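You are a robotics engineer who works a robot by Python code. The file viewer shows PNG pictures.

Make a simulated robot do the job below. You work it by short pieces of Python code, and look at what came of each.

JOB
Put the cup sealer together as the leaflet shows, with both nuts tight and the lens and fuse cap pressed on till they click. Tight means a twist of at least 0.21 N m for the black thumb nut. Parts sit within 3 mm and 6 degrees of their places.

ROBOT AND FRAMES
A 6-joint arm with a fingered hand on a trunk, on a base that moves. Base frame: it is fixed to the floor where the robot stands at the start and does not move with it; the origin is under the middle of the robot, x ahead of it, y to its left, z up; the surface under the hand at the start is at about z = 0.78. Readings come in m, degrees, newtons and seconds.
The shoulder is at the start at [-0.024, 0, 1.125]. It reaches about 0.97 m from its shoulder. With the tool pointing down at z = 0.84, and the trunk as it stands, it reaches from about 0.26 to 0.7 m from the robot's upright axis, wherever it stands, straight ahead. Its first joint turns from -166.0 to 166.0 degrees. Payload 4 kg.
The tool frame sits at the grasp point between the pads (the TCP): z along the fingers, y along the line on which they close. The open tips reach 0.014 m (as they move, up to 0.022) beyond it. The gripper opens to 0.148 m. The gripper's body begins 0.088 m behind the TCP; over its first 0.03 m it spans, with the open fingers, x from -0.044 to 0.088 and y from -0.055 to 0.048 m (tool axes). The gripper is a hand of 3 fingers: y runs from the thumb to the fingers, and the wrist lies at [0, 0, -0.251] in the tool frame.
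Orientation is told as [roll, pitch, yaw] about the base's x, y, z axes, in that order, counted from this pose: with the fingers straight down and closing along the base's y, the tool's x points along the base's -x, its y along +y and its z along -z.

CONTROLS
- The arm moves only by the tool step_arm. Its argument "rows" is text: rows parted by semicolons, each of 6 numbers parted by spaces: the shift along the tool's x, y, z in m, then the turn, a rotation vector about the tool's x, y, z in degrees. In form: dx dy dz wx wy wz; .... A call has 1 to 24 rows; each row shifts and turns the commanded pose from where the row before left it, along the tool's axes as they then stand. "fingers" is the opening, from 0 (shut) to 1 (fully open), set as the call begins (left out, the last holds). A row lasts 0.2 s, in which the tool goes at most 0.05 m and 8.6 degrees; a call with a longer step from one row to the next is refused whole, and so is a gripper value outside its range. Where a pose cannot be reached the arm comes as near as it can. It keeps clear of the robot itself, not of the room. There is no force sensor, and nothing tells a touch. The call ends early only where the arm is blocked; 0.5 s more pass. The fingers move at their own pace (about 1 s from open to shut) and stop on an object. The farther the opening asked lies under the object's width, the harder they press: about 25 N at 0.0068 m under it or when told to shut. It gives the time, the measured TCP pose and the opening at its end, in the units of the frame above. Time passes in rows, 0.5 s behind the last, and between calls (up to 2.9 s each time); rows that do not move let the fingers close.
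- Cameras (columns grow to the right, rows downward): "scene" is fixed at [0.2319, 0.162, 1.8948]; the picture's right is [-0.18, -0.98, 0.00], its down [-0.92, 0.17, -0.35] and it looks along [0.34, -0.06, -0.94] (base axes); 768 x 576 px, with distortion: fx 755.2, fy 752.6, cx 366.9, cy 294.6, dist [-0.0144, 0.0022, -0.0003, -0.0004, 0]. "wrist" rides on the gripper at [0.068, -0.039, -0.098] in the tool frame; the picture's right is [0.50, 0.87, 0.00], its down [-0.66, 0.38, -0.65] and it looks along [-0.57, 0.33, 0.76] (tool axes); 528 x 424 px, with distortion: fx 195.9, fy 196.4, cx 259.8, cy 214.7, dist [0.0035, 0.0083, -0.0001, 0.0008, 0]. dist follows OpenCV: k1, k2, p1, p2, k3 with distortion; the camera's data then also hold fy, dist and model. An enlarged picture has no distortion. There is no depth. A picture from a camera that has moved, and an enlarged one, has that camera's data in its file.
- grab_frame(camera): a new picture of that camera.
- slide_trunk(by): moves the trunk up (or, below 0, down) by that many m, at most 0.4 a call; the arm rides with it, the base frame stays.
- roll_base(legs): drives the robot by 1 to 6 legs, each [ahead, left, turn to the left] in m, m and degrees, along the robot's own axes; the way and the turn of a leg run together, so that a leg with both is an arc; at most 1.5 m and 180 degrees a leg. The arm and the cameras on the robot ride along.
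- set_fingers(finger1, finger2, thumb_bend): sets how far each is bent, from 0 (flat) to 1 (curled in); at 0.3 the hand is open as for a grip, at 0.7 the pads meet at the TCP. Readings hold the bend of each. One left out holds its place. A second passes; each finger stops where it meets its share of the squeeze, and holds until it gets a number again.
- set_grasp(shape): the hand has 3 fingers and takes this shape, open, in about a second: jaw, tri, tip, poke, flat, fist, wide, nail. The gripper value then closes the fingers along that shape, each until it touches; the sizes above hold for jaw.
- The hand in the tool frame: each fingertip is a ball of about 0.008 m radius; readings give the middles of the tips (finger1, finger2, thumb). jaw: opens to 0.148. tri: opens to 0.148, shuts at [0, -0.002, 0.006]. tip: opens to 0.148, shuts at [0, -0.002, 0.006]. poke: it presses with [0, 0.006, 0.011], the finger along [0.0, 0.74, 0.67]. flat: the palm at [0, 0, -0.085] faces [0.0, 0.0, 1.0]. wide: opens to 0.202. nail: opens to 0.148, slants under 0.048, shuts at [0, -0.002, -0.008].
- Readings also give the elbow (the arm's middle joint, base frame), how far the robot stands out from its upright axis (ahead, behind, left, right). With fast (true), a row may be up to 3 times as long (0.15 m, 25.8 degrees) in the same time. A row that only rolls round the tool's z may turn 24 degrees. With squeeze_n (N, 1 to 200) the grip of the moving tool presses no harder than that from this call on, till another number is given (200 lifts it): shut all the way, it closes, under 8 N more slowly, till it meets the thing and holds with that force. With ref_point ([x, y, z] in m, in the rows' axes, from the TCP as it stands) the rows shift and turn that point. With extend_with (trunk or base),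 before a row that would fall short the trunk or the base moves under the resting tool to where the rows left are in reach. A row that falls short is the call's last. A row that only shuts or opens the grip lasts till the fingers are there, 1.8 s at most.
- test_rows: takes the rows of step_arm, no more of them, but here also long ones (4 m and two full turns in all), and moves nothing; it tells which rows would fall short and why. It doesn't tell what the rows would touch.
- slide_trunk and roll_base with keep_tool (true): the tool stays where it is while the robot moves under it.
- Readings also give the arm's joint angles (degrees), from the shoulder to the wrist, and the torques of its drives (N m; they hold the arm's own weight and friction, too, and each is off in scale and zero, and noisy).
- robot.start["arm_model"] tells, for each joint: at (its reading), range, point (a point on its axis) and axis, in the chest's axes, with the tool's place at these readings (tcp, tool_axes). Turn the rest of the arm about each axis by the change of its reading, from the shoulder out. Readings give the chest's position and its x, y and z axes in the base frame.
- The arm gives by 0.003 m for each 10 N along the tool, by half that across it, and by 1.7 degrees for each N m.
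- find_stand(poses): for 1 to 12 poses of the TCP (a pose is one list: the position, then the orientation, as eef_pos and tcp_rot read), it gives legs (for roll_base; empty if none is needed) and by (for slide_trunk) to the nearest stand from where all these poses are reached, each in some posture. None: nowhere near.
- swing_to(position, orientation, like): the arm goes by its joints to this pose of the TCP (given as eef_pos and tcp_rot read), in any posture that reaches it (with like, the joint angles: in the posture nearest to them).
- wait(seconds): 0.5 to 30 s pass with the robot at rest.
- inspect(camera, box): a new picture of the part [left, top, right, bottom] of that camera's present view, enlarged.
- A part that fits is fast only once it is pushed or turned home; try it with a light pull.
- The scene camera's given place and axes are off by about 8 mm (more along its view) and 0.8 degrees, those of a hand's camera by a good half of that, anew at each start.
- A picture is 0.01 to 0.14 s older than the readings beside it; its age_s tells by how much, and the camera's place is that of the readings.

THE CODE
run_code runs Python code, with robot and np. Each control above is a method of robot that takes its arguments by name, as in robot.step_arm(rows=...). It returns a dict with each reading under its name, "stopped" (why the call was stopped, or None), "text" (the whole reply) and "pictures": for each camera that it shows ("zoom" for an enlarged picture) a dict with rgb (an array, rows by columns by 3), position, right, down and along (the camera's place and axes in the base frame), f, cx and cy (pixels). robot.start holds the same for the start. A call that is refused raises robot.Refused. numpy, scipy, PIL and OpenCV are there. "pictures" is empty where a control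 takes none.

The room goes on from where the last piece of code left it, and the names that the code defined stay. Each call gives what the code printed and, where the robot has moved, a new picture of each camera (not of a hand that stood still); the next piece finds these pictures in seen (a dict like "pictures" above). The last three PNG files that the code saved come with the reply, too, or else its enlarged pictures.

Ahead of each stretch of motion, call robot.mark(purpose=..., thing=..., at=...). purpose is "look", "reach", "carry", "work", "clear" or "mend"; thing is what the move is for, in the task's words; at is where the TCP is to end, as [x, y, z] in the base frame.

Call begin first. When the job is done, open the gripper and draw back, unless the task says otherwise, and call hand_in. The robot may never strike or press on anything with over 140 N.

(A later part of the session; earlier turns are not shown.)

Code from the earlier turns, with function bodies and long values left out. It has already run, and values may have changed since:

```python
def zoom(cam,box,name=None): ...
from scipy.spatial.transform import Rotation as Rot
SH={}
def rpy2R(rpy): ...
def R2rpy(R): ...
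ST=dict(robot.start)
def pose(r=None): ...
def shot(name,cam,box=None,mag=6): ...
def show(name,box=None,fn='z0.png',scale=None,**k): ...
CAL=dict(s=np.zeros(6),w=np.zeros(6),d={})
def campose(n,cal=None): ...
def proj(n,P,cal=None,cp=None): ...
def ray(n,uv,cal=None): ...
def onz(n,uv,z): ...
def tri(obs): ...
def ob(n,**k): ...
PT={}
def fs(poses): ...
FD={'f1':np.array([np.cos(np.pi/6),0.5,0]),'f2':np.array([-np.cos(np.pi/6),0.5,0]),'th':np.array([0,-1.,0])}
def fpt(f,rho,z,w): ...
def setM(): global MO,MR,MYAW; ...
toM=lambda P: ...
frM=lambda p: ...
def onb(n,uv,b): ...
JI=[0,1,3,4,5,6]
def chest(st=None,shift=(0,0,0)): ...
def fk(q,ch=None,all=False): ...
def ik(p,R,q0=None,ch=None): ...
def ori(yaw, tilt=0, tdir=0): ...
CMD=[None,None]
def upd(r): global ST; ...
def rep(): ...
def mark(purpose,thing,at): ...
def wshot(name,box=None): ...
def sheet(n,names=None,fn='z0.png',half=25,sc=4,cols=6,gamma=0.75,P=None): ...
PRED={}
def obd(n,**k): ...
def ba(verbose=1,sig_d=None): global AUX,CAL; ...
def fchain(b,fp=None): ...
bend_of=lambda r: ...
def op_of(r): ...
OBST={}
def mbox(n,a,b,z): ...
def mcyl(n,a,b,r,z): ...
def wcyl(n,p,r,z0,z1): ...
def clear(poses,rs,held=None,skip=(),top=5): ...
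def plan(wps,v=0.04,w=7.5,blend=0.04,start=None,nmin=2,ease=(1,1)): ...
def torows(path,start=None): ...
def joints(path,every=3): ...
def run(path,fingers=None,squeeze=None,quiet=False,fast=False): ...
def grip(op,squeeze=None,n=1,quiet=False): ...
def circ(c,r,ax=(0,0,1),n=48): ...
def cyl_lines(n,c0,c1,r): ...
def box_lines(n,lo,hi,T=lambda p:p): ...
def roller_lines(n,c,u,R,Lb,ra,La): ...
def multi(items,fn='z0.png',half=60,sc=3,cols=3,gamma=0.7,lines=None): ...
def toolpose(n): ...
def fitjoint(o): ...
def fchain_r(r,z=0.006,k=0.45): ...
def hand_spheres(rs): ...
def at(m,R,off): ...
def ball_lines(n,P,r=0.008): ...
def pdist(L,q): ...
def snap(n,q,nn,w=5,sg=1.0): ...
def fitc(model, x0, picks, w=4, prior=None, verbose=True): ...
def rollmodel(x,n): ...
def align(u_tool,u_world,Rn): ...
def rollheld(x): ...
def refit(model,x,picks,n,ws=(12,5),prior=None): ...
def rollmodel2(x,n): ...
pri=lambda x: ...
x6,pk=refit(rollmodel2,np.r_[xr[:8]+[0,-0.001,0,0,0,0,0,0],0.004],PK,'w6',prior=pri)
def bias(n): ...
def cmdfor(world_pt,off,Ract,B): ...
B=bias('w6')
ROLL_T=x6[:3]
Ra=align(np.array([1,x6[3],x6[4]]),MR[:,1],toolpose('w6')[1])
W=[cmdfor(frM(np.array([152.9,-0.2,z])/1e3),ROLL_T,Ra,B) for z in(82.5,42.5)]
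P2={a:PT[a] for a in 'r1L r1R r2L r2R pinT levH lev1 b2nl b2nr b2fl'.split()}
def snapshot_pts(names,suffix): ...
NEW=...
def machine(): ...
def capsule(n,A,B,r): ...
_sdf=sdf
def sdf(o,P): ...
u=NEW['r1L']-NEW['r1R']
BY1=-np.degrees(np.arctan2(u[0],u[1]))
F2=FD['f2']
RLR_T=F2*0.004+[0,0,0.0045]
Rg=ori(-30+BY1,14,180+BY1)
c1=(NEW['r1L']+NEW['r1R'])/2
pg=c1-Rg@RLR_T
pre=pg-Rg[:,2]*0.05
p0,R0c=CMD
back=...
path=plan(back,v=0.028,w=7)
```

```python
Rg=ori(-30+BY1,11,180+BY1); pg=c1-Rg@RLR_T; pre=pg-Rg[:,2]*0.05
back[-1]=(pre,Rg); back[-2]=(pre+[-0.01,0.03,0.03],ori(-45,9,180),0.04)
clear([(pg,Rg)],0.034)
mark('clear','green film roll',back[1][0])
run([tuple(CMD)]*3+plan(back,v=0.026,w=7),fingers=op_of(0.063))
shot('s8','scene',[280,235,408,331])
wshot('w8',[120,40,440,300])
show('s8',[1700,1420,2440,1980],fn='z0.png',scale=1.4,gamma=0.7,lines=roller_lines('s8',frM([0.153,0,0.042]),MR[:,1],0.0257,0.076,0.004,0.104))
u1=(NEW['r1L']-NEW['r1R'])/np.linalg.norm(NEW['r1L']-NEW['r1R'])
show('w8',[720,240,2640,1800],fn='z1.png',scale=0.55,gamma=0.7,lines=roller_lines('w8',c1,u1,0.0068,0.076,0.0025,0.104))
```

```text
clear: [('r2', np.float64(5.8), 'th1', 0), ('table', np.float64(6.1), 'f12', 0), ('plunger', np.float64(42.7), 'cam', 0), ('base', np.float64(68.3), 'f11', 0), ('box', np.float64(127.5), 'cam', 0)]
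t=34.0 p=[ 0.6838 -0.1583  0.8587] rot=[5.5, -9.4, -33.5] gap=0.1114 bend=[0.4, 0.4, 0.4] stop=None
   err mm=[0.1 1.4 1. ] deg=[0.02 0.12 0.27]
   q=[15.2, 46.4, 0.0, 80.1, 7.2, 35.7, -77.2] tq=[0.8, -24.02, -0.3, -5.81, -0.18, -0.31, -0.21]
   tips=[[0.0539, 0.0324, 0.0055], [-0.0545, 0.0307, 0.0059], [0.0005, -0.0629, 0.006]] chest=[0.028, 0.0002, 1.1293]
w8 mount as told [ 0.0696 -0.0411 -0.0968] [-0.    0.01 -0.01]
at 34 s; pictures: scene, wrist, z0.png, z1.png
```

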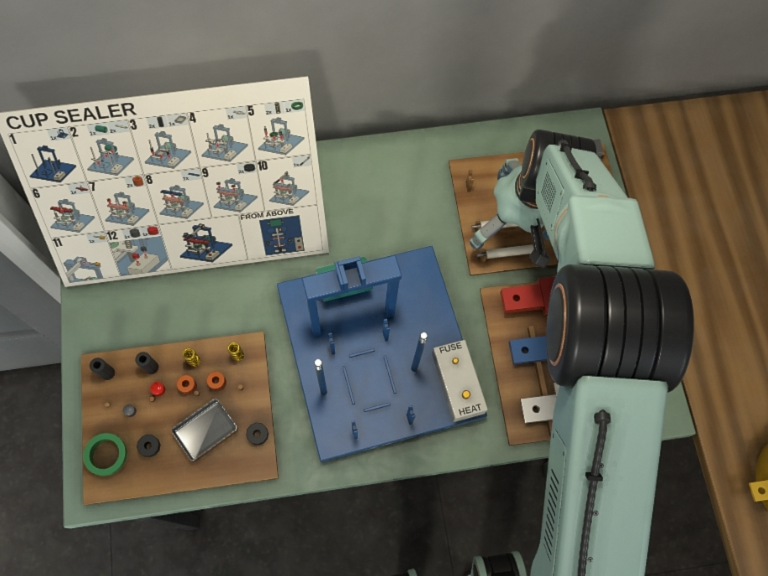

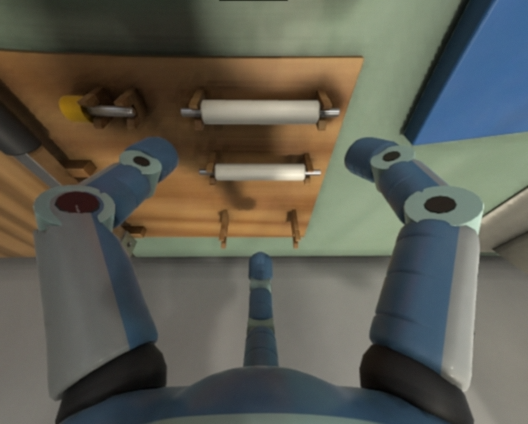

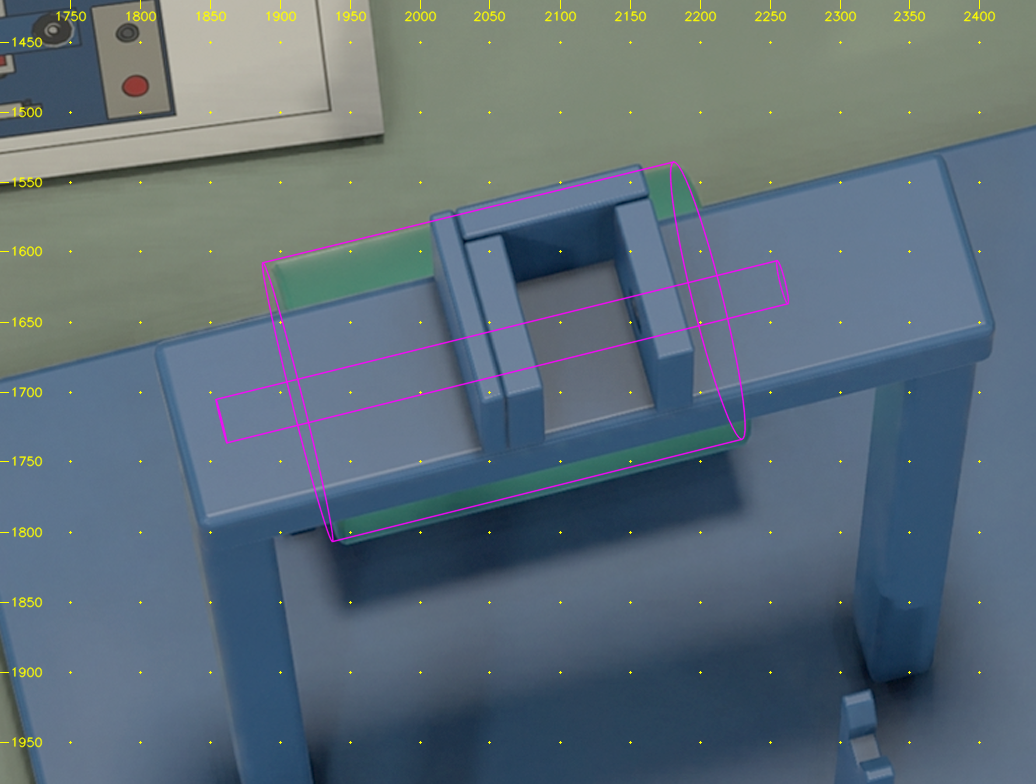

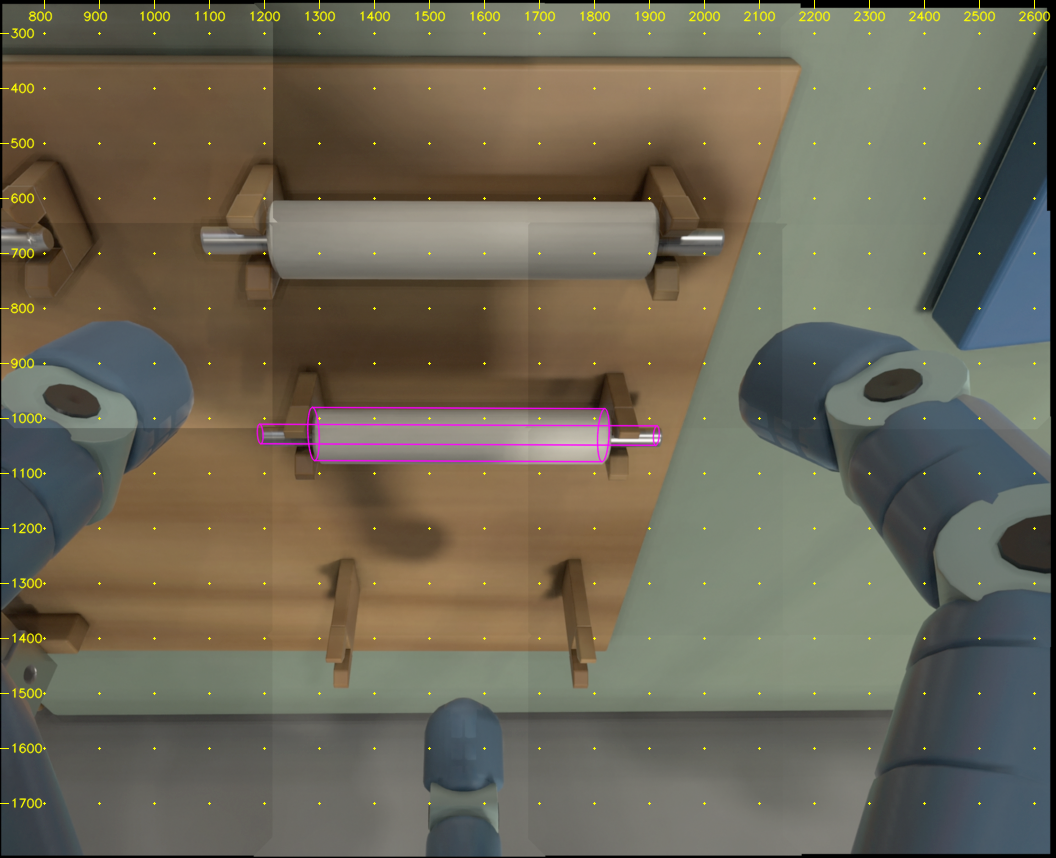

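```python
CMD[0]=CMD[0]+[0.0005,0.001,0.0002]; CMD[1]=Rot.from_rotvec(np.radians([0,0.08,0.1])).as_matrix()@CMD[1]
bnd=lambda r: float(0.3+(0.082-r)/0.185)
def setf(f1=None,f2=None,th=None,quiet=False):
    k={}
    for n,v in(('finger1',f1),('finger2',f2),('thumb_bend',th)):
        if v is not None: k[n]=round(float(v),4)
    upd(robot.set_fingers(**k))
    if not quiet: rep()
mark('reach','white roller',pg)
run(plan([(pg,Rg)],v=0.018),fingers=op_of(0.034),squeeze=12)
setf(bnd(0.0207),0.7,bnd(0.0207))
```

```text
t=35.4 p=[ 0.6926 -0.1596  0.809 ] rot=[5.5, -9.4, -33.7] gap=0.0538 bend=[0.57, 0.57, 0.55] stop=None
   err mm=[-0.6  0.6  0.4] deg=[0.02 0.12 0.07]
   q=[14.9, 52.8, 0.0, 76.3, 7.5, 33.2, -77.2] tq=[1.15, -24.81, -0.28, -5.81, -0.07, -0.35, -0.24]
   tips=[[0.0276, 0.0161, 0.0047], [-0.0278, 0.0161, 0.0057], [0.0011, -0.0356, 0.0069]] chest=[0.0278, 0.0003, 1.1293]
t=36.7 p=[ 0.6925 -0.1597  0.8091] rot=[5.5, -9.4, -33.7] gap=0.0217 bend=[0.63, 0.63, 0.63] stop=None
   err mm=[-0.7  0.5  0.5] deg=[0.02 0.12 0.07]
   q=[14.9, 52.8, 0.0, 76.3, 7.5, 33.1, -77.2] tq=[1.34, -24.4, -0.42, -6.07, -0.04, -0.27, -0.2]
   tips=[[0.0174, 0.0101, 0.006], [-0.016, 0.0091, 0.0081], [0.0002, -0.0214, 0.0057]] chest=[0.0278, 0.0003, 1.1293]
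at 37 s; pictures: scene, wrist
```

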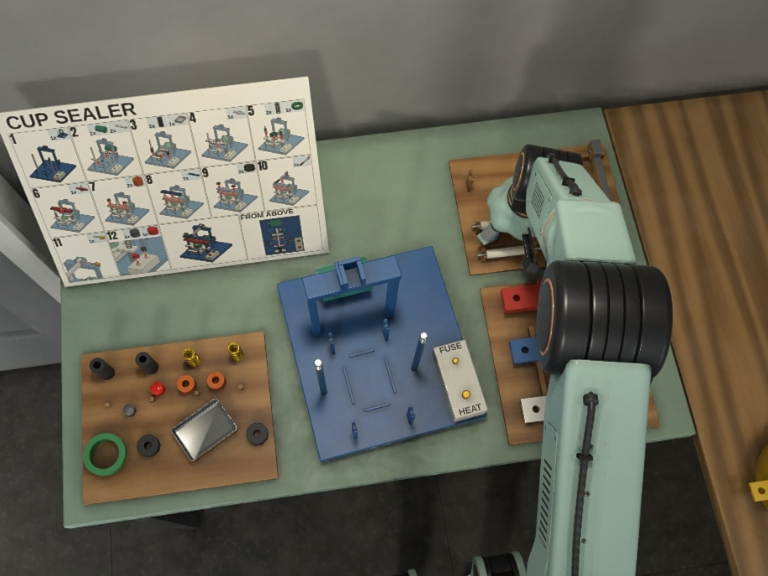

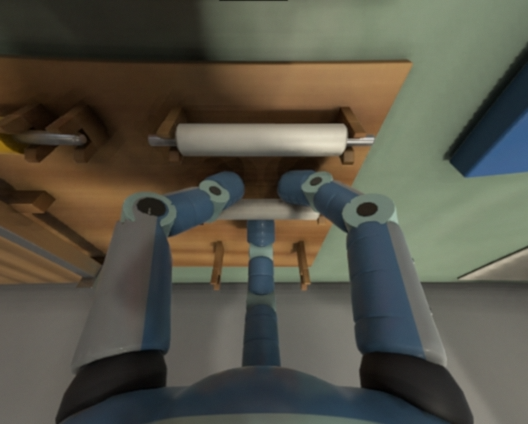

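```python
mark('carry','white roller',frM([0.056,0,0.06]))
run(plan([(CMD[0]+[0,0,0.03],CMD[1])],v=0.008))
wshot('w9',[160,140,360,270])
def rlrmodel(x,n):
    tp,tR=toolpose(n); X=np.array([-F2[1],F2[0],0]); c=tp+tR@x[:3]; u=tR@(X+x[3]*F2+x[4]*np.array([0,0,1.])); u/=np.linalg.norm(u)
    return cyl_lines(n,c-u*0.038,c+u*0.038,x[5])+cyl_lines(n,c-u*0.052,c+u*0.052,0.0025)
x9=np.r_[RLR_T,0,0,0.0068]
show('w9',[960,840,2160,1620],fn='z0.png',scale=1,gamma=0.6,lines=rlrmodel(x9,'w9'))
```

```text
t=38.3 p=[ 0.6934 -0.1598  0.8383] rot=[5.5, -9.4, -33.7] gap=0.0212 bend=[0.63, 0.65, 0.63] stop=None
   err mm=[ 0.2  0.5 -0.3] deg=[0.02 0.12 0.07]
   q=[15.0, 49.7, 0.0, 77.0, 7.1, 35.5, -76.8] tq=[1.33, -24.82, -0.59, -6.41, -0.13, -0.22, -0.2]
   tips=[[0.018, 0.0112, 0.0054], [-0.0149, 0.0076, 0.0087], [0.0002, -0.0214, 0.0057]] chest=[0.0279, 0.0003, 1.1293]
w9 mount as told [ 0.0697 -0.0394 -0.0974] [ 0.14  0.08 -0.03]
at 38 s; pictures: scene, wrist, z0.png
```

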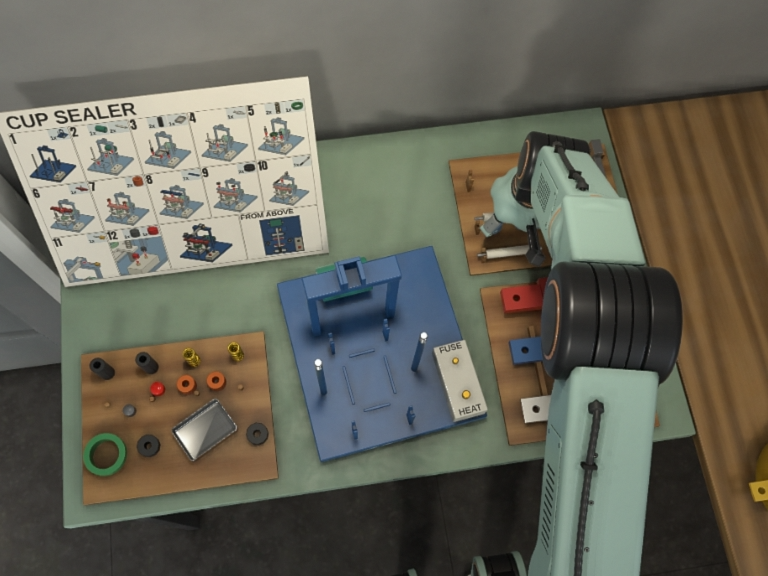

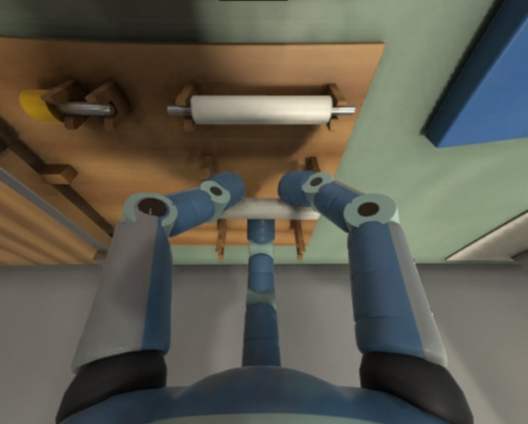

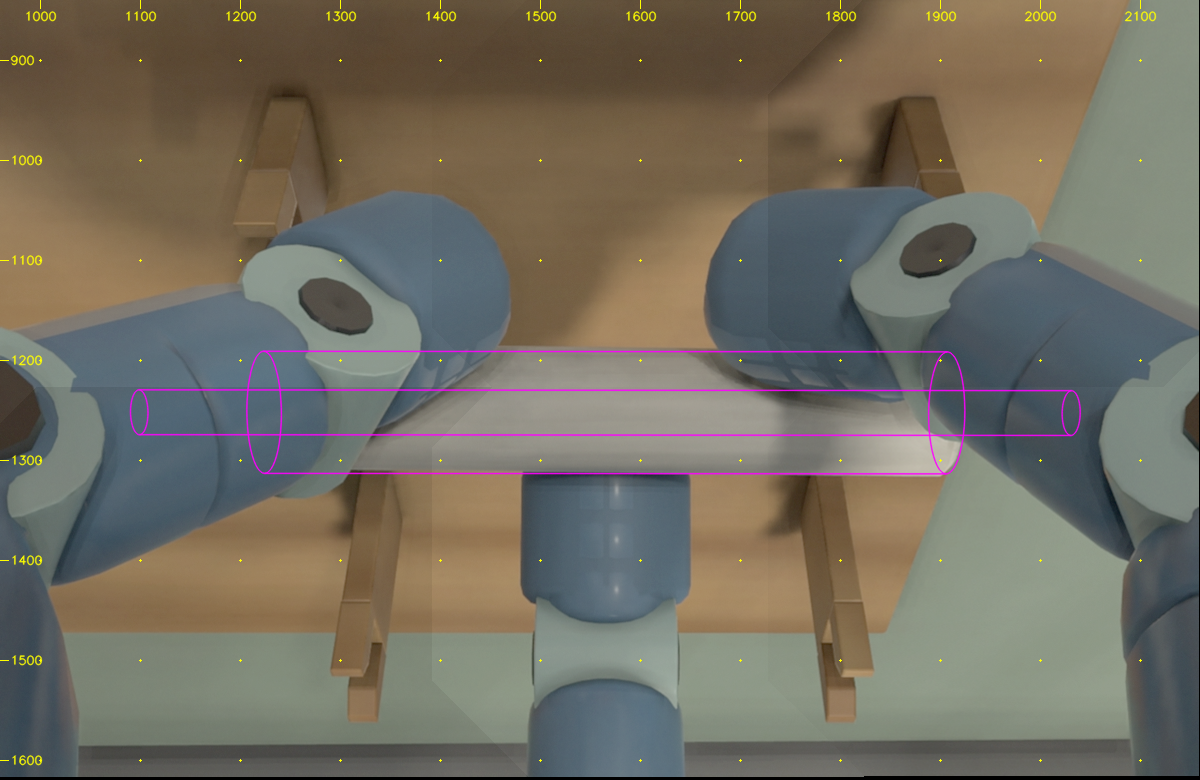

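```python
XF=np.array([-F2[1],F2[0],0])
heldR=np.array([[*(RLR_T+XF*t),0.007] for t in np.linspace(-0.032,0.032,9)]+[[*(RLR_T+XF*t),0.0025] for t in(-0.05,-0.044,0.044,0.05)])
OBST.pop('r2',None)
def oriM(yaw,tilt=0,tdir=180): return ori(yaw+MYAW,tilt,tdir+MYAW)
Rp=oriM(-30,17)
def rearwps(Rp):
    return [(CMD[0]+[-0.03,0,0.09],ori(-32,10,180),0.05),(at((45,-150,205),Rp,RLR_T),oriM(-30,10),0.05),(at((25,0,205),Rp,RLR_T),oriM(-30,12),0.04),(at((30,0,100),Rp,RLR_T),oriM(-30,15),0.03),(at((58,0,76),Rp,RLR_T),Rp)]
wps=rearwps(Rp)
path=plan(wps,v=0.035,w=5); joints(path)
clear(plan(wps,v=0.004,w=2),[0.0207,0.018,0.0207],heldR,top=8)
clear([(at((60.4,0,z),Rp,RLR_T),Rp) for z in range(76,54,-3)],[0.0207,0.018,0.0207],top=5)
joints(path+[(at((60.4,0,55.5),Rp,RLR_T),Rp)])
q=np.array(ST['joint angles'])[JI]
for p,R in path: q,e=ik(p,R,q); print(q.round(0),end=' ')
```

```text
18 rows; q end [-13.  26. 122. -29.   9. -24.] min [-14.   8.  79. -29.   9. -79.] max [ 16.  48. 125.   7.  40. -24.] maxstep [5. 5. 6. 6. 7. 7.] err 0.0
clear: [('beam', np.float64(5.2), 'f20', 138), ('rfR', np.float64(5.2), 'held', 138), ('rfL', np.float64(5.2), 'held', 138), ('clevis', np.float64(10.5), 'body', 138), ('postL', np.float64(12.4), 'f10', 131), ('postR', np.float64(12.4), 'th0', 131), ('legL', np.float64(29.2), 'held', 138), ('legR', np.float64(29.2), 'held', 138)]
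clear: [('beam', np.float64(3.3), 'f20', 0), ('clevis', np.float64(8.2), 'body', 0), ('rfR', np.float64(8.6), 'th2', 6), ('rfL', np.float64(8.6), 'f12', 6), ('postL', np.float64(17.7), 'body', 7)]
19 rows; q end [-13.  29. 121. -38.   7. -14.] min [-14.   8.  79. -38.   7. -79.] max [ 16.  48. 125.   7.  40. -14.] maxstep [ 5.  5.  6. 10.  7. 10.] err 0.0
[ 15.  48.  79.   7.  36. -77.] [ 16.  44.  81.   7.  38. -78.] [ 16.  40.  84.   7.  39. -79.] [ 15.  35.  89.   7.  40. -79.] [ 14.  30.  94.   7.  39. -79.] [ 13.  25. 100.   7.  38. -79.] [ 11.  21. 105.   6.  37. -78.] [  9.  16. 110.   6.  37. -77.] [  6.  13. 114.   4.  36. -73.] [  2.  10. 117.   2.  35. -68.] [ -3.   9. 119.  -0.  34. -61.] [ -8.   8. 120.  -3.  33. -54.] [-13.   9. 121.  -7.  30. -47.] [-14.  13. 123. -10.  24. -42.] [-14.  17. 125. -13.  18. -39.] [-14.  21. 125. -20.  12. -32.] [-14.  24. 123. -26.  10. -27.] [-13.  26. 122. -29.   9. -24.]
at 38 s; pictures: none, as the robot has not moved
```

```python
print(toM(tri({'s0':(2314,1919),'w4':(573,881)}))*1e3,toM(tri({'s0':(2328,1972),'w4':(446,822)}))*1e3)
Rp=oriM(-30,19.5)
wps=rearwps(Rp); wps[-2]=(at((30,0,105),Rp,RLR_T),oriM(-30,17),0.03); wps[-1]=(at((58,0,78),Rp,RLR_T),Rp)
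path=plan(wps,v=0.03,w=5); joints(path)
clear(plan(wps,v=0.004,w=2),[0.0207,0.018,0.0207],heldR,top=5)
clear([(at((60.4,0,z),Rp,RLR_T),Rp) for z in range(76,54,-3)],[0.0207,0.018,0.0207],top=3)
run(path)
wshot('w10',[90,40,440,330])
show('w10',[540,240,2640,1980],fn='z0.png',scale=0.55,gamma=0.6,lines=rlrmodel(x9,'w10'))
sheet('w10',['gfkL','gfkR','rfkR','rfkL','fuse','heat','lfA','lfB','rfLf','gpL','bsi','bsfr','redL','ffkL','ffkR'],'z1.png',half=50,sc=2,cols=5)
```

```text
[ 67.2838 -41.8969  62.3425] [ 53.4786 -41.6368  62.7284]
21 rows; q end [-14.  25. 124. -50.   6.  -2.] min [-14.   9.  78. -50.   6. -79.] max [ 16.  48. 126.   7.  40.  -2.] maxstep [ 4.  4.  5. 12.  6. 12.] err 0.0
clear: [('rfL', np.float64(6.9), 'held', 137), ('rfR', np.float64(6.9), 'held', 137), ('beam', np.float64(7.4), 'f20', 137), ('postL', np.float64(12.4), 'f10', 130), ('postR', np.float64(12.4), 'th0', 130)]
clear: [('beam', np.float64(6.2), 'f20', 0), ('rfL', np.float64(8.8), 'f12', 5), ('rfR', np.float64(8.8), 'th2', 5)]
t=43.2 p=[0.5345 0.1056 0.8802] rot=[10.1, -16.6, -26.7] gap=0.0207 bend=[0.63, 0.65, 0.63] stop=None
   err mm=[-0.9  2.6 -0.5] deg=[0.14 0.16 0.13]
   q=[-13.9, 25.4, 0.0, 124.0, -50.4, 6.0, -1.9] tq=[-0.03, -16.33, -0.39, -3.98, -0.21, -0.3, -0.21]
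   tips=[[0.018, 0.0112, 0.0054], [-0.0139, 0.0073, 0.0083], [0.0002, -0.0214, 0.0057]] chest=[0.0279, 0.0003, 1.1293]
w10 mount as told [ 0.0684 -0.0423 -0.0977] [-0.05 -0.14 -0.16]
at 43 s; pictures: scene, wrist, z0.png, z1.png
```

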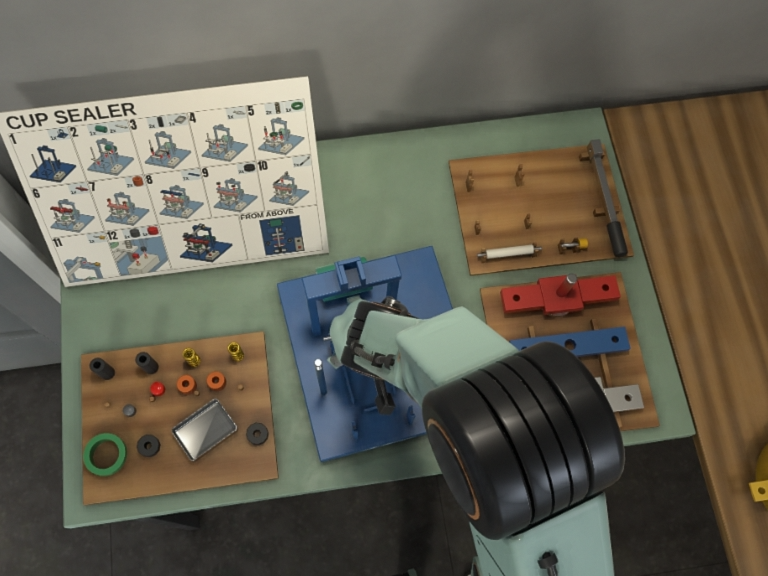

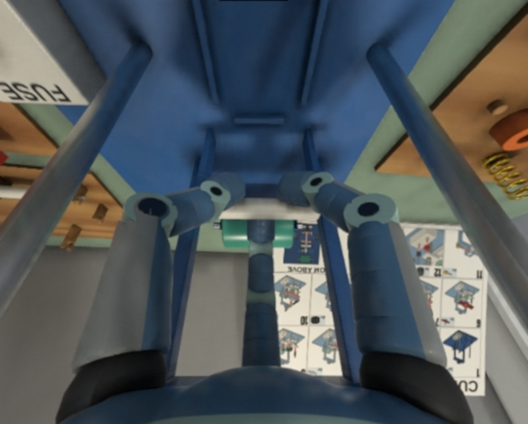

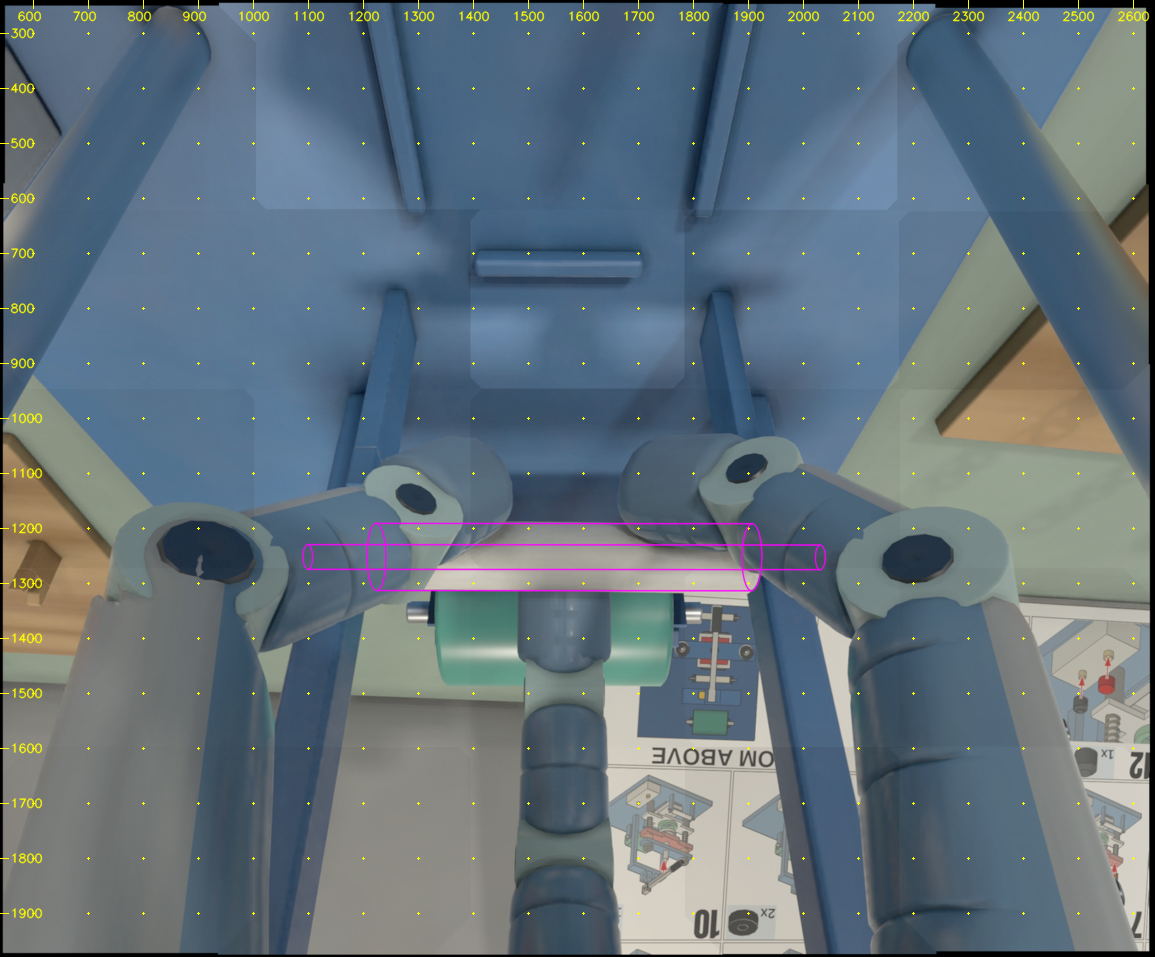

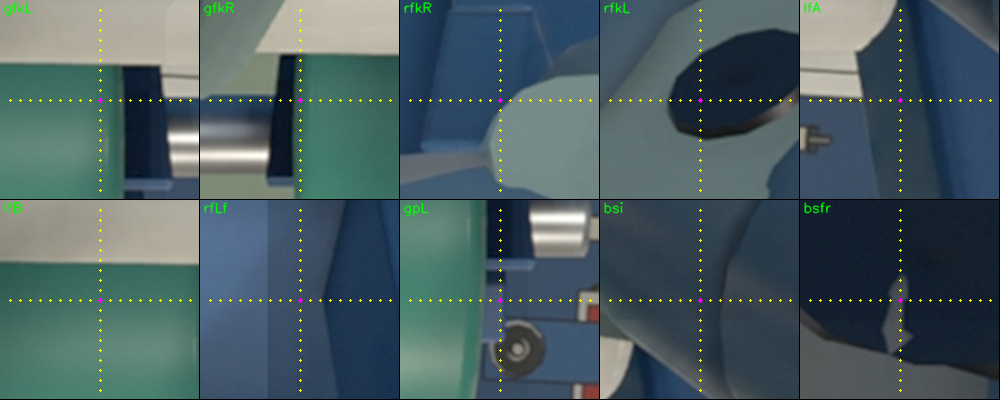

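```python
POST_R=0.005
def withd(n,x,fn):
    old=CAL['d'].get(n); CAL['d'][n]=np.asarray(x[:6])
    try: return fn()
    finally:
        if old is None: CAL['d'].pop(n)
        else: CAL['d'][n]=old
def post_curves(n,r=None,z0=0.0,z1=None):
    o=[]
    for k in('postL','postR'):
        t=PT[k].copy(); b=t.copy(); b[2]=MO[2]+z0
        if z1 is not None: t[2]=MO[2]+z1
        o+=cyl_lines(n,b,t,r or POST_R)
    return o
def locmodel(x,n):
    return withd(n,x,lambda: post_curves(n,x[6],0,0.11)+[proj(n,P)[None] for P in LOCPTS])
def sil_picks(n,base,zs,r=None):
    pk=[]
    for j,zz in enumerate(zs):
        for z in zz:
            M=post_curves(n,r,z/1e3,z/1e3+0.001)
            for s_ in(2,3): pk.append((base+4*j+s_,M[4*j+s_][0]))
    return pk
SH['w10']['cmd']=tuple(CMD)
LOCPTS=[PT['rfLf'],frM(toM(PT['rfLf'])*[1,-1,1]),PT['b3fr']]
multi([('w10',(1815,830)),('w10',(1280,830)),('w10',(2250,1020))],'z1.png',half=70,sc=2.6,gamma=0.5)
x=np.r_[0.0005,-0.0022,0,0,0,0,0.005]
pk=withd('w10',x,lambda:sil_picks('w10',0,[[20,30,40,50,60,68],[15,25,35,45,55,62]]))
pk+=[(8,(1812,856)),(9,(1297,855)),(10,(2246,1030))]
pri=lambda x:np.r_[x[:3]/0.002,x[3:6]/np.radians(0.15),(x[6]-0.005)/0.0005]
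x,pk2=refit(locmodel,x,pk,'w10',ws=(14,5),prior=pri)
show('w10',[540,240,2640,1300],fn='z0.png',scale=0.55,gamma=0.6,lines=locmodel(x,'w10')[:8],pts={i:p[2] for i,p in enumerate(pk2)})
CAL['d']['w10']=x[:6]; tp,tR=toolpose('w10'); print('roller',toM(tp+tR@RLR_T)*1e3,(tR@XF)@MR,bias('w10')[0]*1e3)
```

```text
fit [-0.14 -1.42  1.08 -4.18 -0.81  1.89  4.94] sd [0.04 0.08 0.25 1.13 0.95 1.56 0.01] 
  res [ 0.   0.9 -0.1  1.  -0.1  0.9  0.1 -0.1  0.  -0.6 -0.5 -0.1  0.2  1.  -0.9  0.3  1.4  0.   0.7 -0.2  0.1 -1.  -0.3 -1.  -1.4  3.1  1.7  1.1 -3.6 -6.2 -0.1
 -0.7  0.5 -1.6 -0.3  0.7 -0.1]
roller [57.0389  1.3144 78.5807] [ 0.0041 -1.      0.0015] [-1.0609  1.2175  0.5883]
at 43 s; pictures: z1.png, z0.png
```

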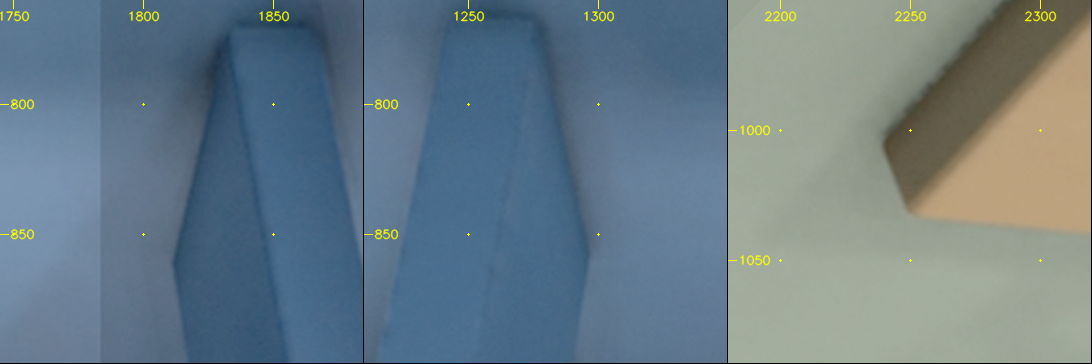

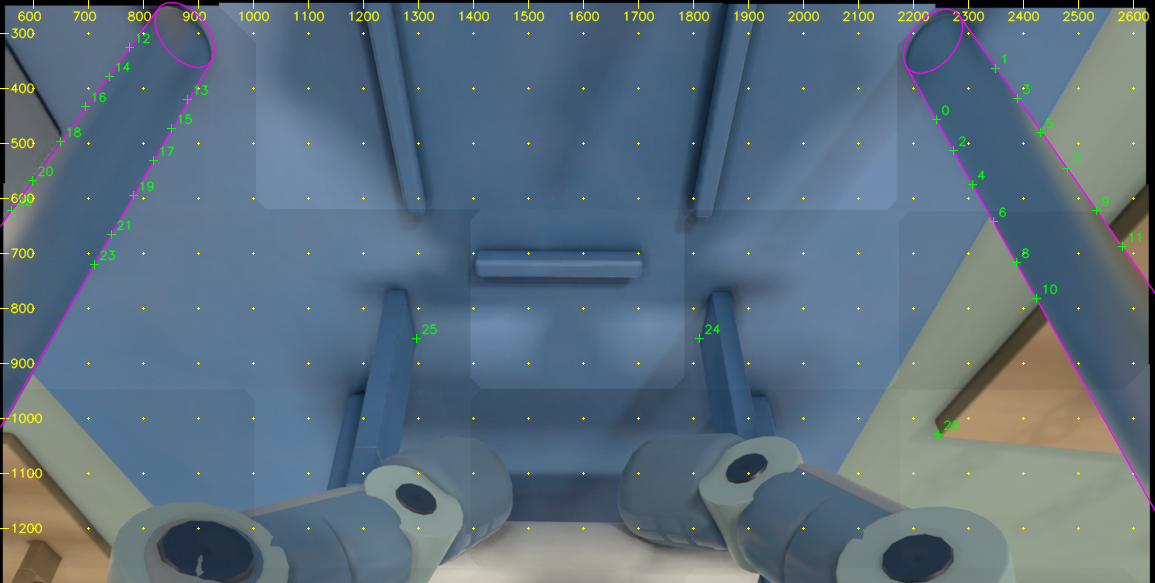

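```python
B=bias('w10'); Ra=Rp
W=[cmdfor(frM(np.array([60.4,0,z])/1e3),RLR_T,Ra,B) for z in(73,55.8)]
mark('carry','white roller',W[1][0])
run(plan([(*W[0],0.002),W[1]],v=0.005,w=0.6))
wshot('w11',[160,120,360,270])
show('w11',[960,720,2160,1620],fn='z0.png',scale=1,gamma=0.6,lines=rlrmodel(x9,'w11'))
tp,tR=pose(); print(toM(tp+tR@RLR_T)*1e3)
```

```text
t=44.8 p=[0.5377 0.1035 0.8569] rot=[9.9, -16.7, -27.2] gap=0.0204 bend=[0.63, 0.65, 0.63] stop=None
   err mm=[-1.2  1.6 -1. ] deg=[-0.17  0.26 -0.2 ]
   q=[-13.5, 28.9, 0.0, 123.0, -72.4, 4.8, 20.3] tq=[0.46, -17.57, -0.34, -3.48, -0.18, -0.11, -0.21]
   tips=[[0.0173, 0.0103, 0.0054], [-0.0139, 0.0073, 0.0083], [-0.0003, -0.0201, 0.0059]] chest=[0.0278, 0.0003, 1.1293]
w11 mount as told [ 0.0683 -0.0412 -0.099 ] [-0.14  0.02 -0.11]
[60.3054  0.3074 54.1982]
at 45 s; pictures: scene, wrist, z0.png
```

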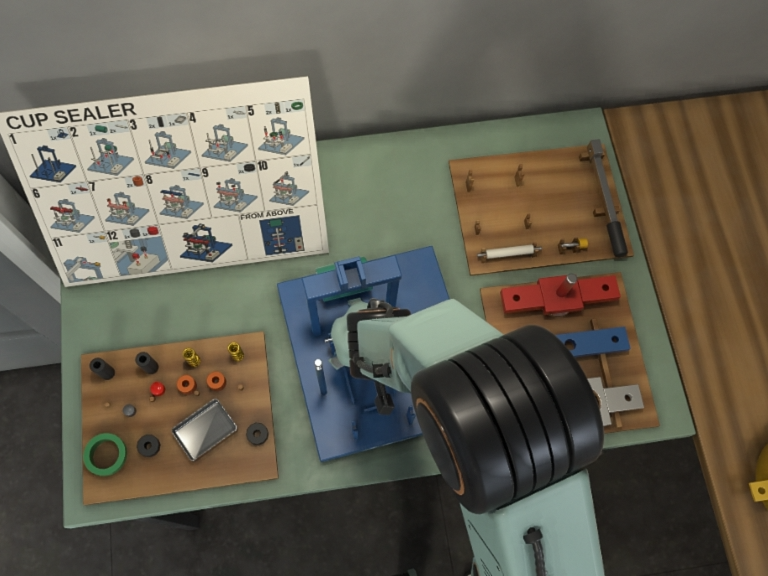

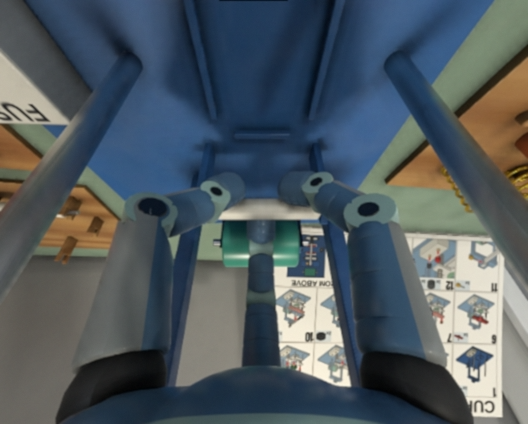

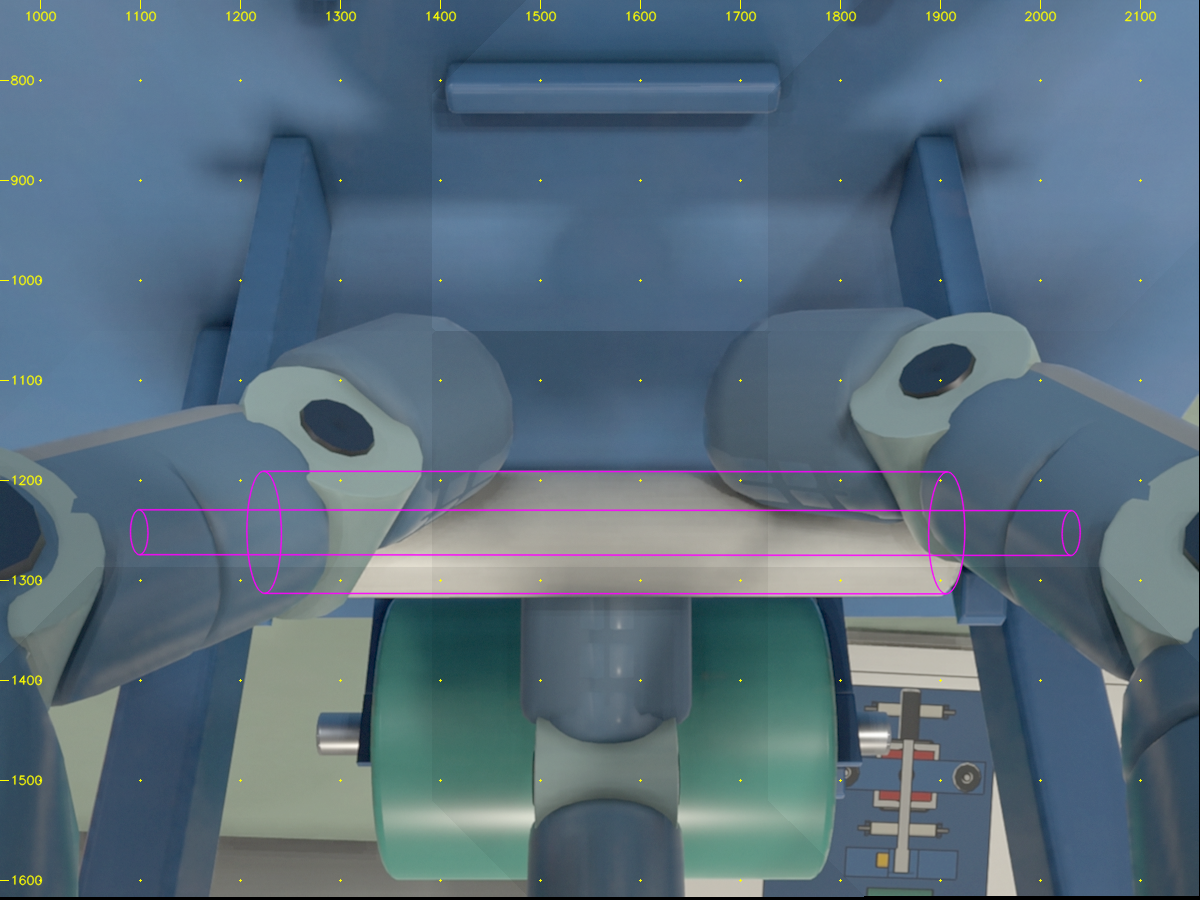

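```python
capsule('rrear',frM([0.0604,-0.05,0.0555]),frM([0.0604,0.05,0.0555]),0.007)
u=NEW['r2L']-NEW['r2R']; BY2=-np.degrees(np.arctan2(u[0],u[1])); c2=(NEW['r2L']+NEW['r2R'])/2
Rg=ori(-30+BY2,9,180+BY2); pg=c2-Rg@RLR_T; pre=pg-Rg[:,2]*0.05
p0,Rc=CMD
wps=[(p0-Rc[:,2]*0.022,Rc,0.008),(at((28,0,110),Rp,RLR_T),oriM(-30,17),0.03),(at((18,0,210),Rp,RLR_T),oriM(-30,12),0.04),(at((40,-140,205),Rp,RLR_T),oriM(-30,10),0.06),(pre+[0,0,0.01],Rg,0.04),(pg,Rg)]
path=[tuple(CMD)]*2+plan(wps,v=0.035,w=5); joints(path)
clear(plan(wps,v=0.004,w=2),0.031,top=6)
```

```text
20 rows; q end [ 16.  48.  88.   8.  29. -79.] min [-14.   7.  88. -78.   5. -79.] max [ 16.  48. 127.   8.  35.  25.] maxstep [ 5.  5.  5. 26.  8. 26.] err 0.0
clear: [('rrear', np.float64(3.6), 'f12', 0), ('rfR', np.float64(5.2), 'th2', 0), ('postR', np.float64(5.6), 'th0', 8), ('beam', np.float64(5.9), 'f20', 15), ('rfL', np.float64(6.4), 'f12', 0), ('table', np.float64(7.0), 'f12', 139)]
at 45 s; pictures: none, as the robot has not moved
```

```python
def plan(wps,v=0.04,w=7.5,blend=0.04,start=None,nmin=2,ease=(1,1),vs=None):
    W=[start or tuple(CMD)]+[(np.array(x[0],float),x[1]) for x in wps]
    bl=[0]+[x[2] if len(x)>2 else blend for x in wps]; vs=vs or [v]*len(wps)
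    def mix(A,B,t): return A[0]+(B[0]-A[0])*t, Rot.from_rotvec(Rot.from_matrix(B[1]@A[1].T).as_rotvec()*t).as_matrix()@A[1]
    L=[max(np.linalg.norm(W[i+1][0]-W[i][0]),1e-6) for i in range(len(W)-1)]
    D=[W[0]]; V=[]
    for i in range(1,len(W)):
        if i==len(W)-1: E=W[i]
        else:
            E=mix(W[i],W[i-1],min(bl[i]/L[i-1],0.5 if i>1 else 0.8)); F=mix(W[i],W[i+1],min(bl[i]/L[i],0.5 if i<len(W)-2 else 0.8))
        A=D[-1]; D+=[mix(A,E,t) for t in np.linspace(0,1,21)[1:]]; V+=[vs[i-1]]*20
        if i<len(W)-1: D+=[mix(mix(E,W[i],t),mix(W[i],F,t),t) for t in np.linspace(0,1,17)[1:]]; V+=list(np.linspace(vs[i-1],vs[i],16))
    c=[0]
    for A,B,vv in zip(D,D[1:],V): c.append(c[-1]+max(np.linalg.norm(B[0]-A[0])/vv,np.degrees(Rot.from_matrix(B[1]@A[1].T).magnitude())/w,1e-9))
    c=np.array(c); T=c[-1]
    for n in range(nmin,400):
        i=np.arange(n); sp=np.minimum(1,np.minimum((i+1)/2.2 if ease[0] else 1,(n-i)/2.6 if ease[1] else 1))*np.ones(n)
        if sp.sum()>=T: break
    s=np.cumsum(sp)/sp.sum()*T; out=[]
    for x in s:
        j=min(np.searchsorted(c,x),len(c)-1); j=max(j,1); out.append(mix(D[j-1],D[j],float(np.clip((x-c[j-1])/(c[j]-c[j-1]),0,1))))
    return out
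path=[tuple(CMD)]*2+plan(wps,w=5,vs=[0.011,0.02,0.036,0.044,0.044,0.025]); joints(path)
mark('clear','white roller',wps[2][0])
assert len(path)<=24
run(path,fingers=op_of(0.031))
wshot('w12',[160,120,360,270])
u2=u/np.linalg.norm(u)
show('w12',[960,720,2160,1620],fn='z0.png',scale=0.8,gamma=0.6,lines=rlrmodel(x9,'w12'))
shot('s12','scene',[300,290,428,386])
show('s12',[1880,1850,2440,2200],fn='z1.png',scale=1.8,gamma=0.7,lines=roller_lines('s12',frM([0.0604,0,0.0555]),MR[:,1],0.0068,0.076,0.0025,0.104))
```

```text
20 rows; q end [ 16.  48.  88.   8.  29. -79.] min [-14.   7.  88. -78.   5. -79.] max [ 16.  48. 127.   8.  35.  25.] maxstep [ 6.  6.  6. 16.  8. 16.] err 0.0
t=50.0 p=[ 0.6424 -0.157   0.81  ] rot=[4.9, -7.8, -33.4] gap=0.0476 bend=[0.57, 0.58, 0.57] stop=None
   err mm=[-1.1  0.6  1.2] deg=[ 0.3  -0.21 -0.01]
   q=[15.9, 47.6, 0.0, 88.0, 8.9, 28.6, -80.0] tq=[1.07, -23.67, -0.44, -5.19, 0.0, -0.28, -0.28]
   tips=[[0.0274, 0.0161, 0.0058], [-0.0267, 0.0159, 0.0059], [-0.0009, -0.031, 0.0063]] chest=[0.0279, 0.0003, 1.1293]
w12 mount as told [ 0.0712 -0.0399 -0.0975] [ 0.06  0.11 -0.03]
at 50 s; pictures: scene, wrist, z0.png, z1.png
```

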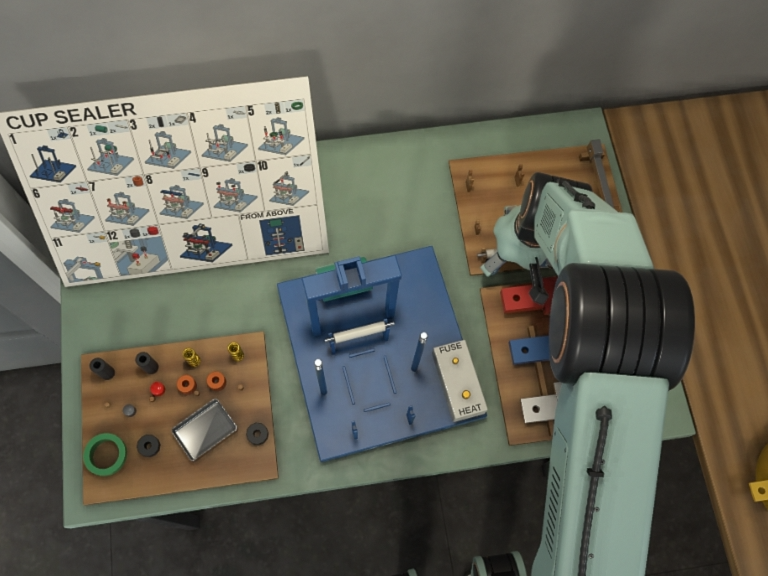

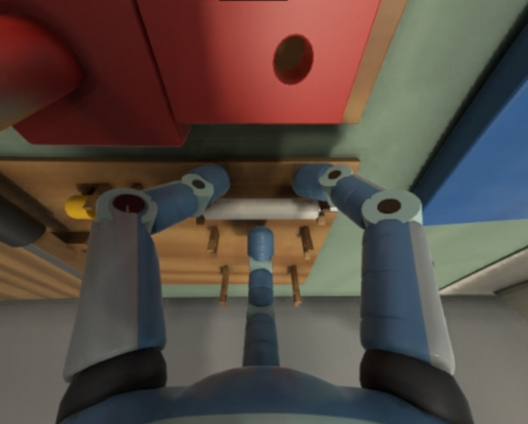

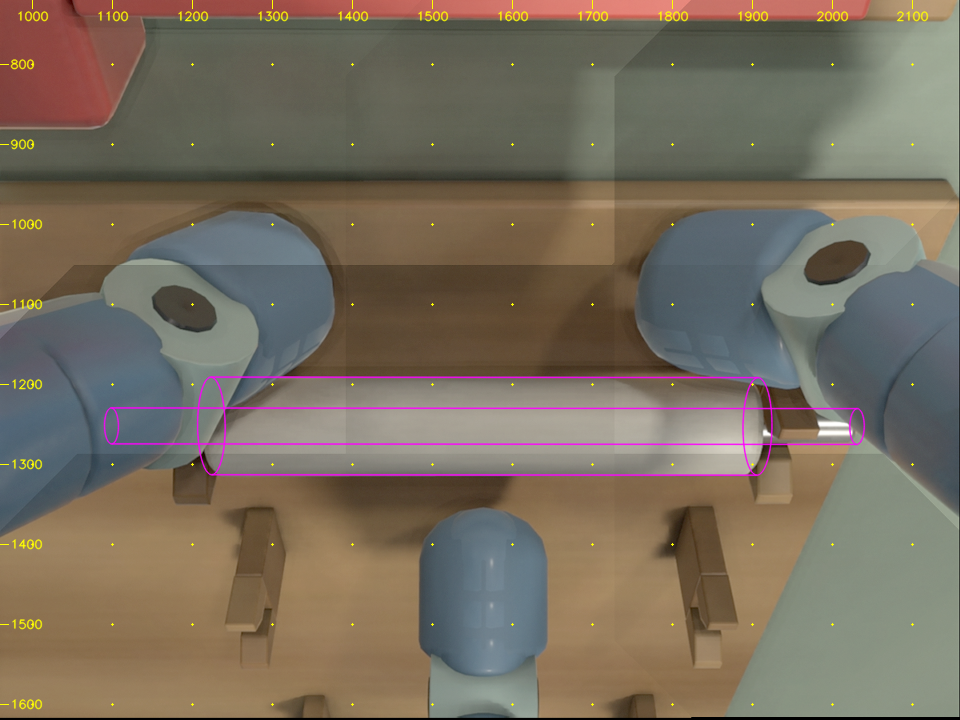

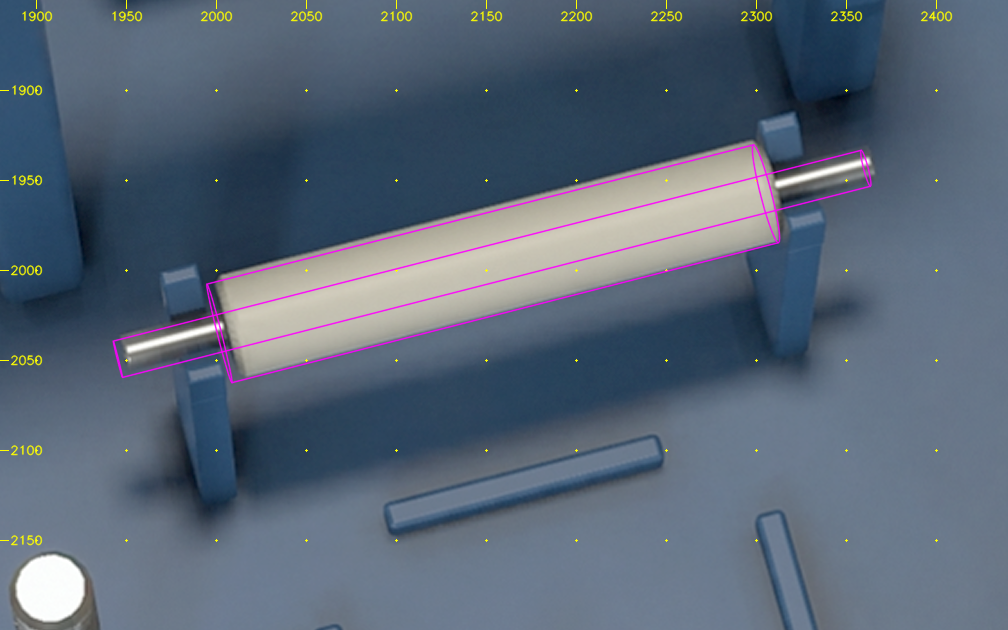

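```python
mark('reach','white roller',CMD[0])
setf(bnd(0.0207),0.7,bnd(0.0207))
Rp=oriM(-30,0)
wps=[(CMD[0]+[0,0,0.1],CMD[1],0.06),(at((-55,-170,115),Rp,RLR_T),oriM(-32,2),0.06),(at((-82,-80,105),Rp,RLR_T),Rp,0.04),(at((-72,0,92),Rp,RLR_T),Rp,0.012),(at((-71,-1,76),Rp,RLR_T),Rp)]
path=plan([(CMD[0]+[0,0,0.016],CMD[1])],v=0.008,ease=(1,0))
path+=plan(wps,start=path[-1],w=5,vs=[0.025,0.04,0.035,0.025,0.012],ease=(1,1)); joints(path)
clear(plan(wps,v=0.004,w=2),[0.0207,0.018,0.0207],heldR,top=6)
```

```text
t=51.3 p=[ 0.6421 -0.1569  0.8104] rot=[4.9, -7.8, -33.5] gap=0.0218 bend=[0.63, 0.63, 0.62] stop=None
   err mm=[-1.4  0.7  1.6] deg=[ 0.3  -0.21 -0.11]
   q=[15.9, 47.5, 0.0, 88.1, 9.0, 28.5, -80.0] tq=[1.39, -23.16, -0.35, -5.31, -0.06, -0.22, -0.22]
   tips=[[0.0174, 0.0107, 0.0066], [-0.0167, 0.0095, 0.008], [-0.0001, -0.0209, 0.0052]] chest=[0.0278, 0.0003, 1.1293]
20 rows; q end [-15.  20. 132.  -5.  21. -45.] min [-15.  14.  88.  -5.  21. -79.] max [ 16.  47. 134.   8.  36. -45.] maxstep [5. 4. 7. 2. 2. 6.] err 0.0
clear: [('ffR', np.float64(4.7), 'held', 121), ('ffL', np.float64(5.8), 'held', 121), ('table', np.float64(9.7), 'th2', 0), ('postR', np.float64(20.3), 'f20', 99), ('plunger', np.float64(34.5), 'th0', 0), ('postL', np.float64(48.3), 'body', 121)]
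at 51 s; pictures: scene, wrist
```

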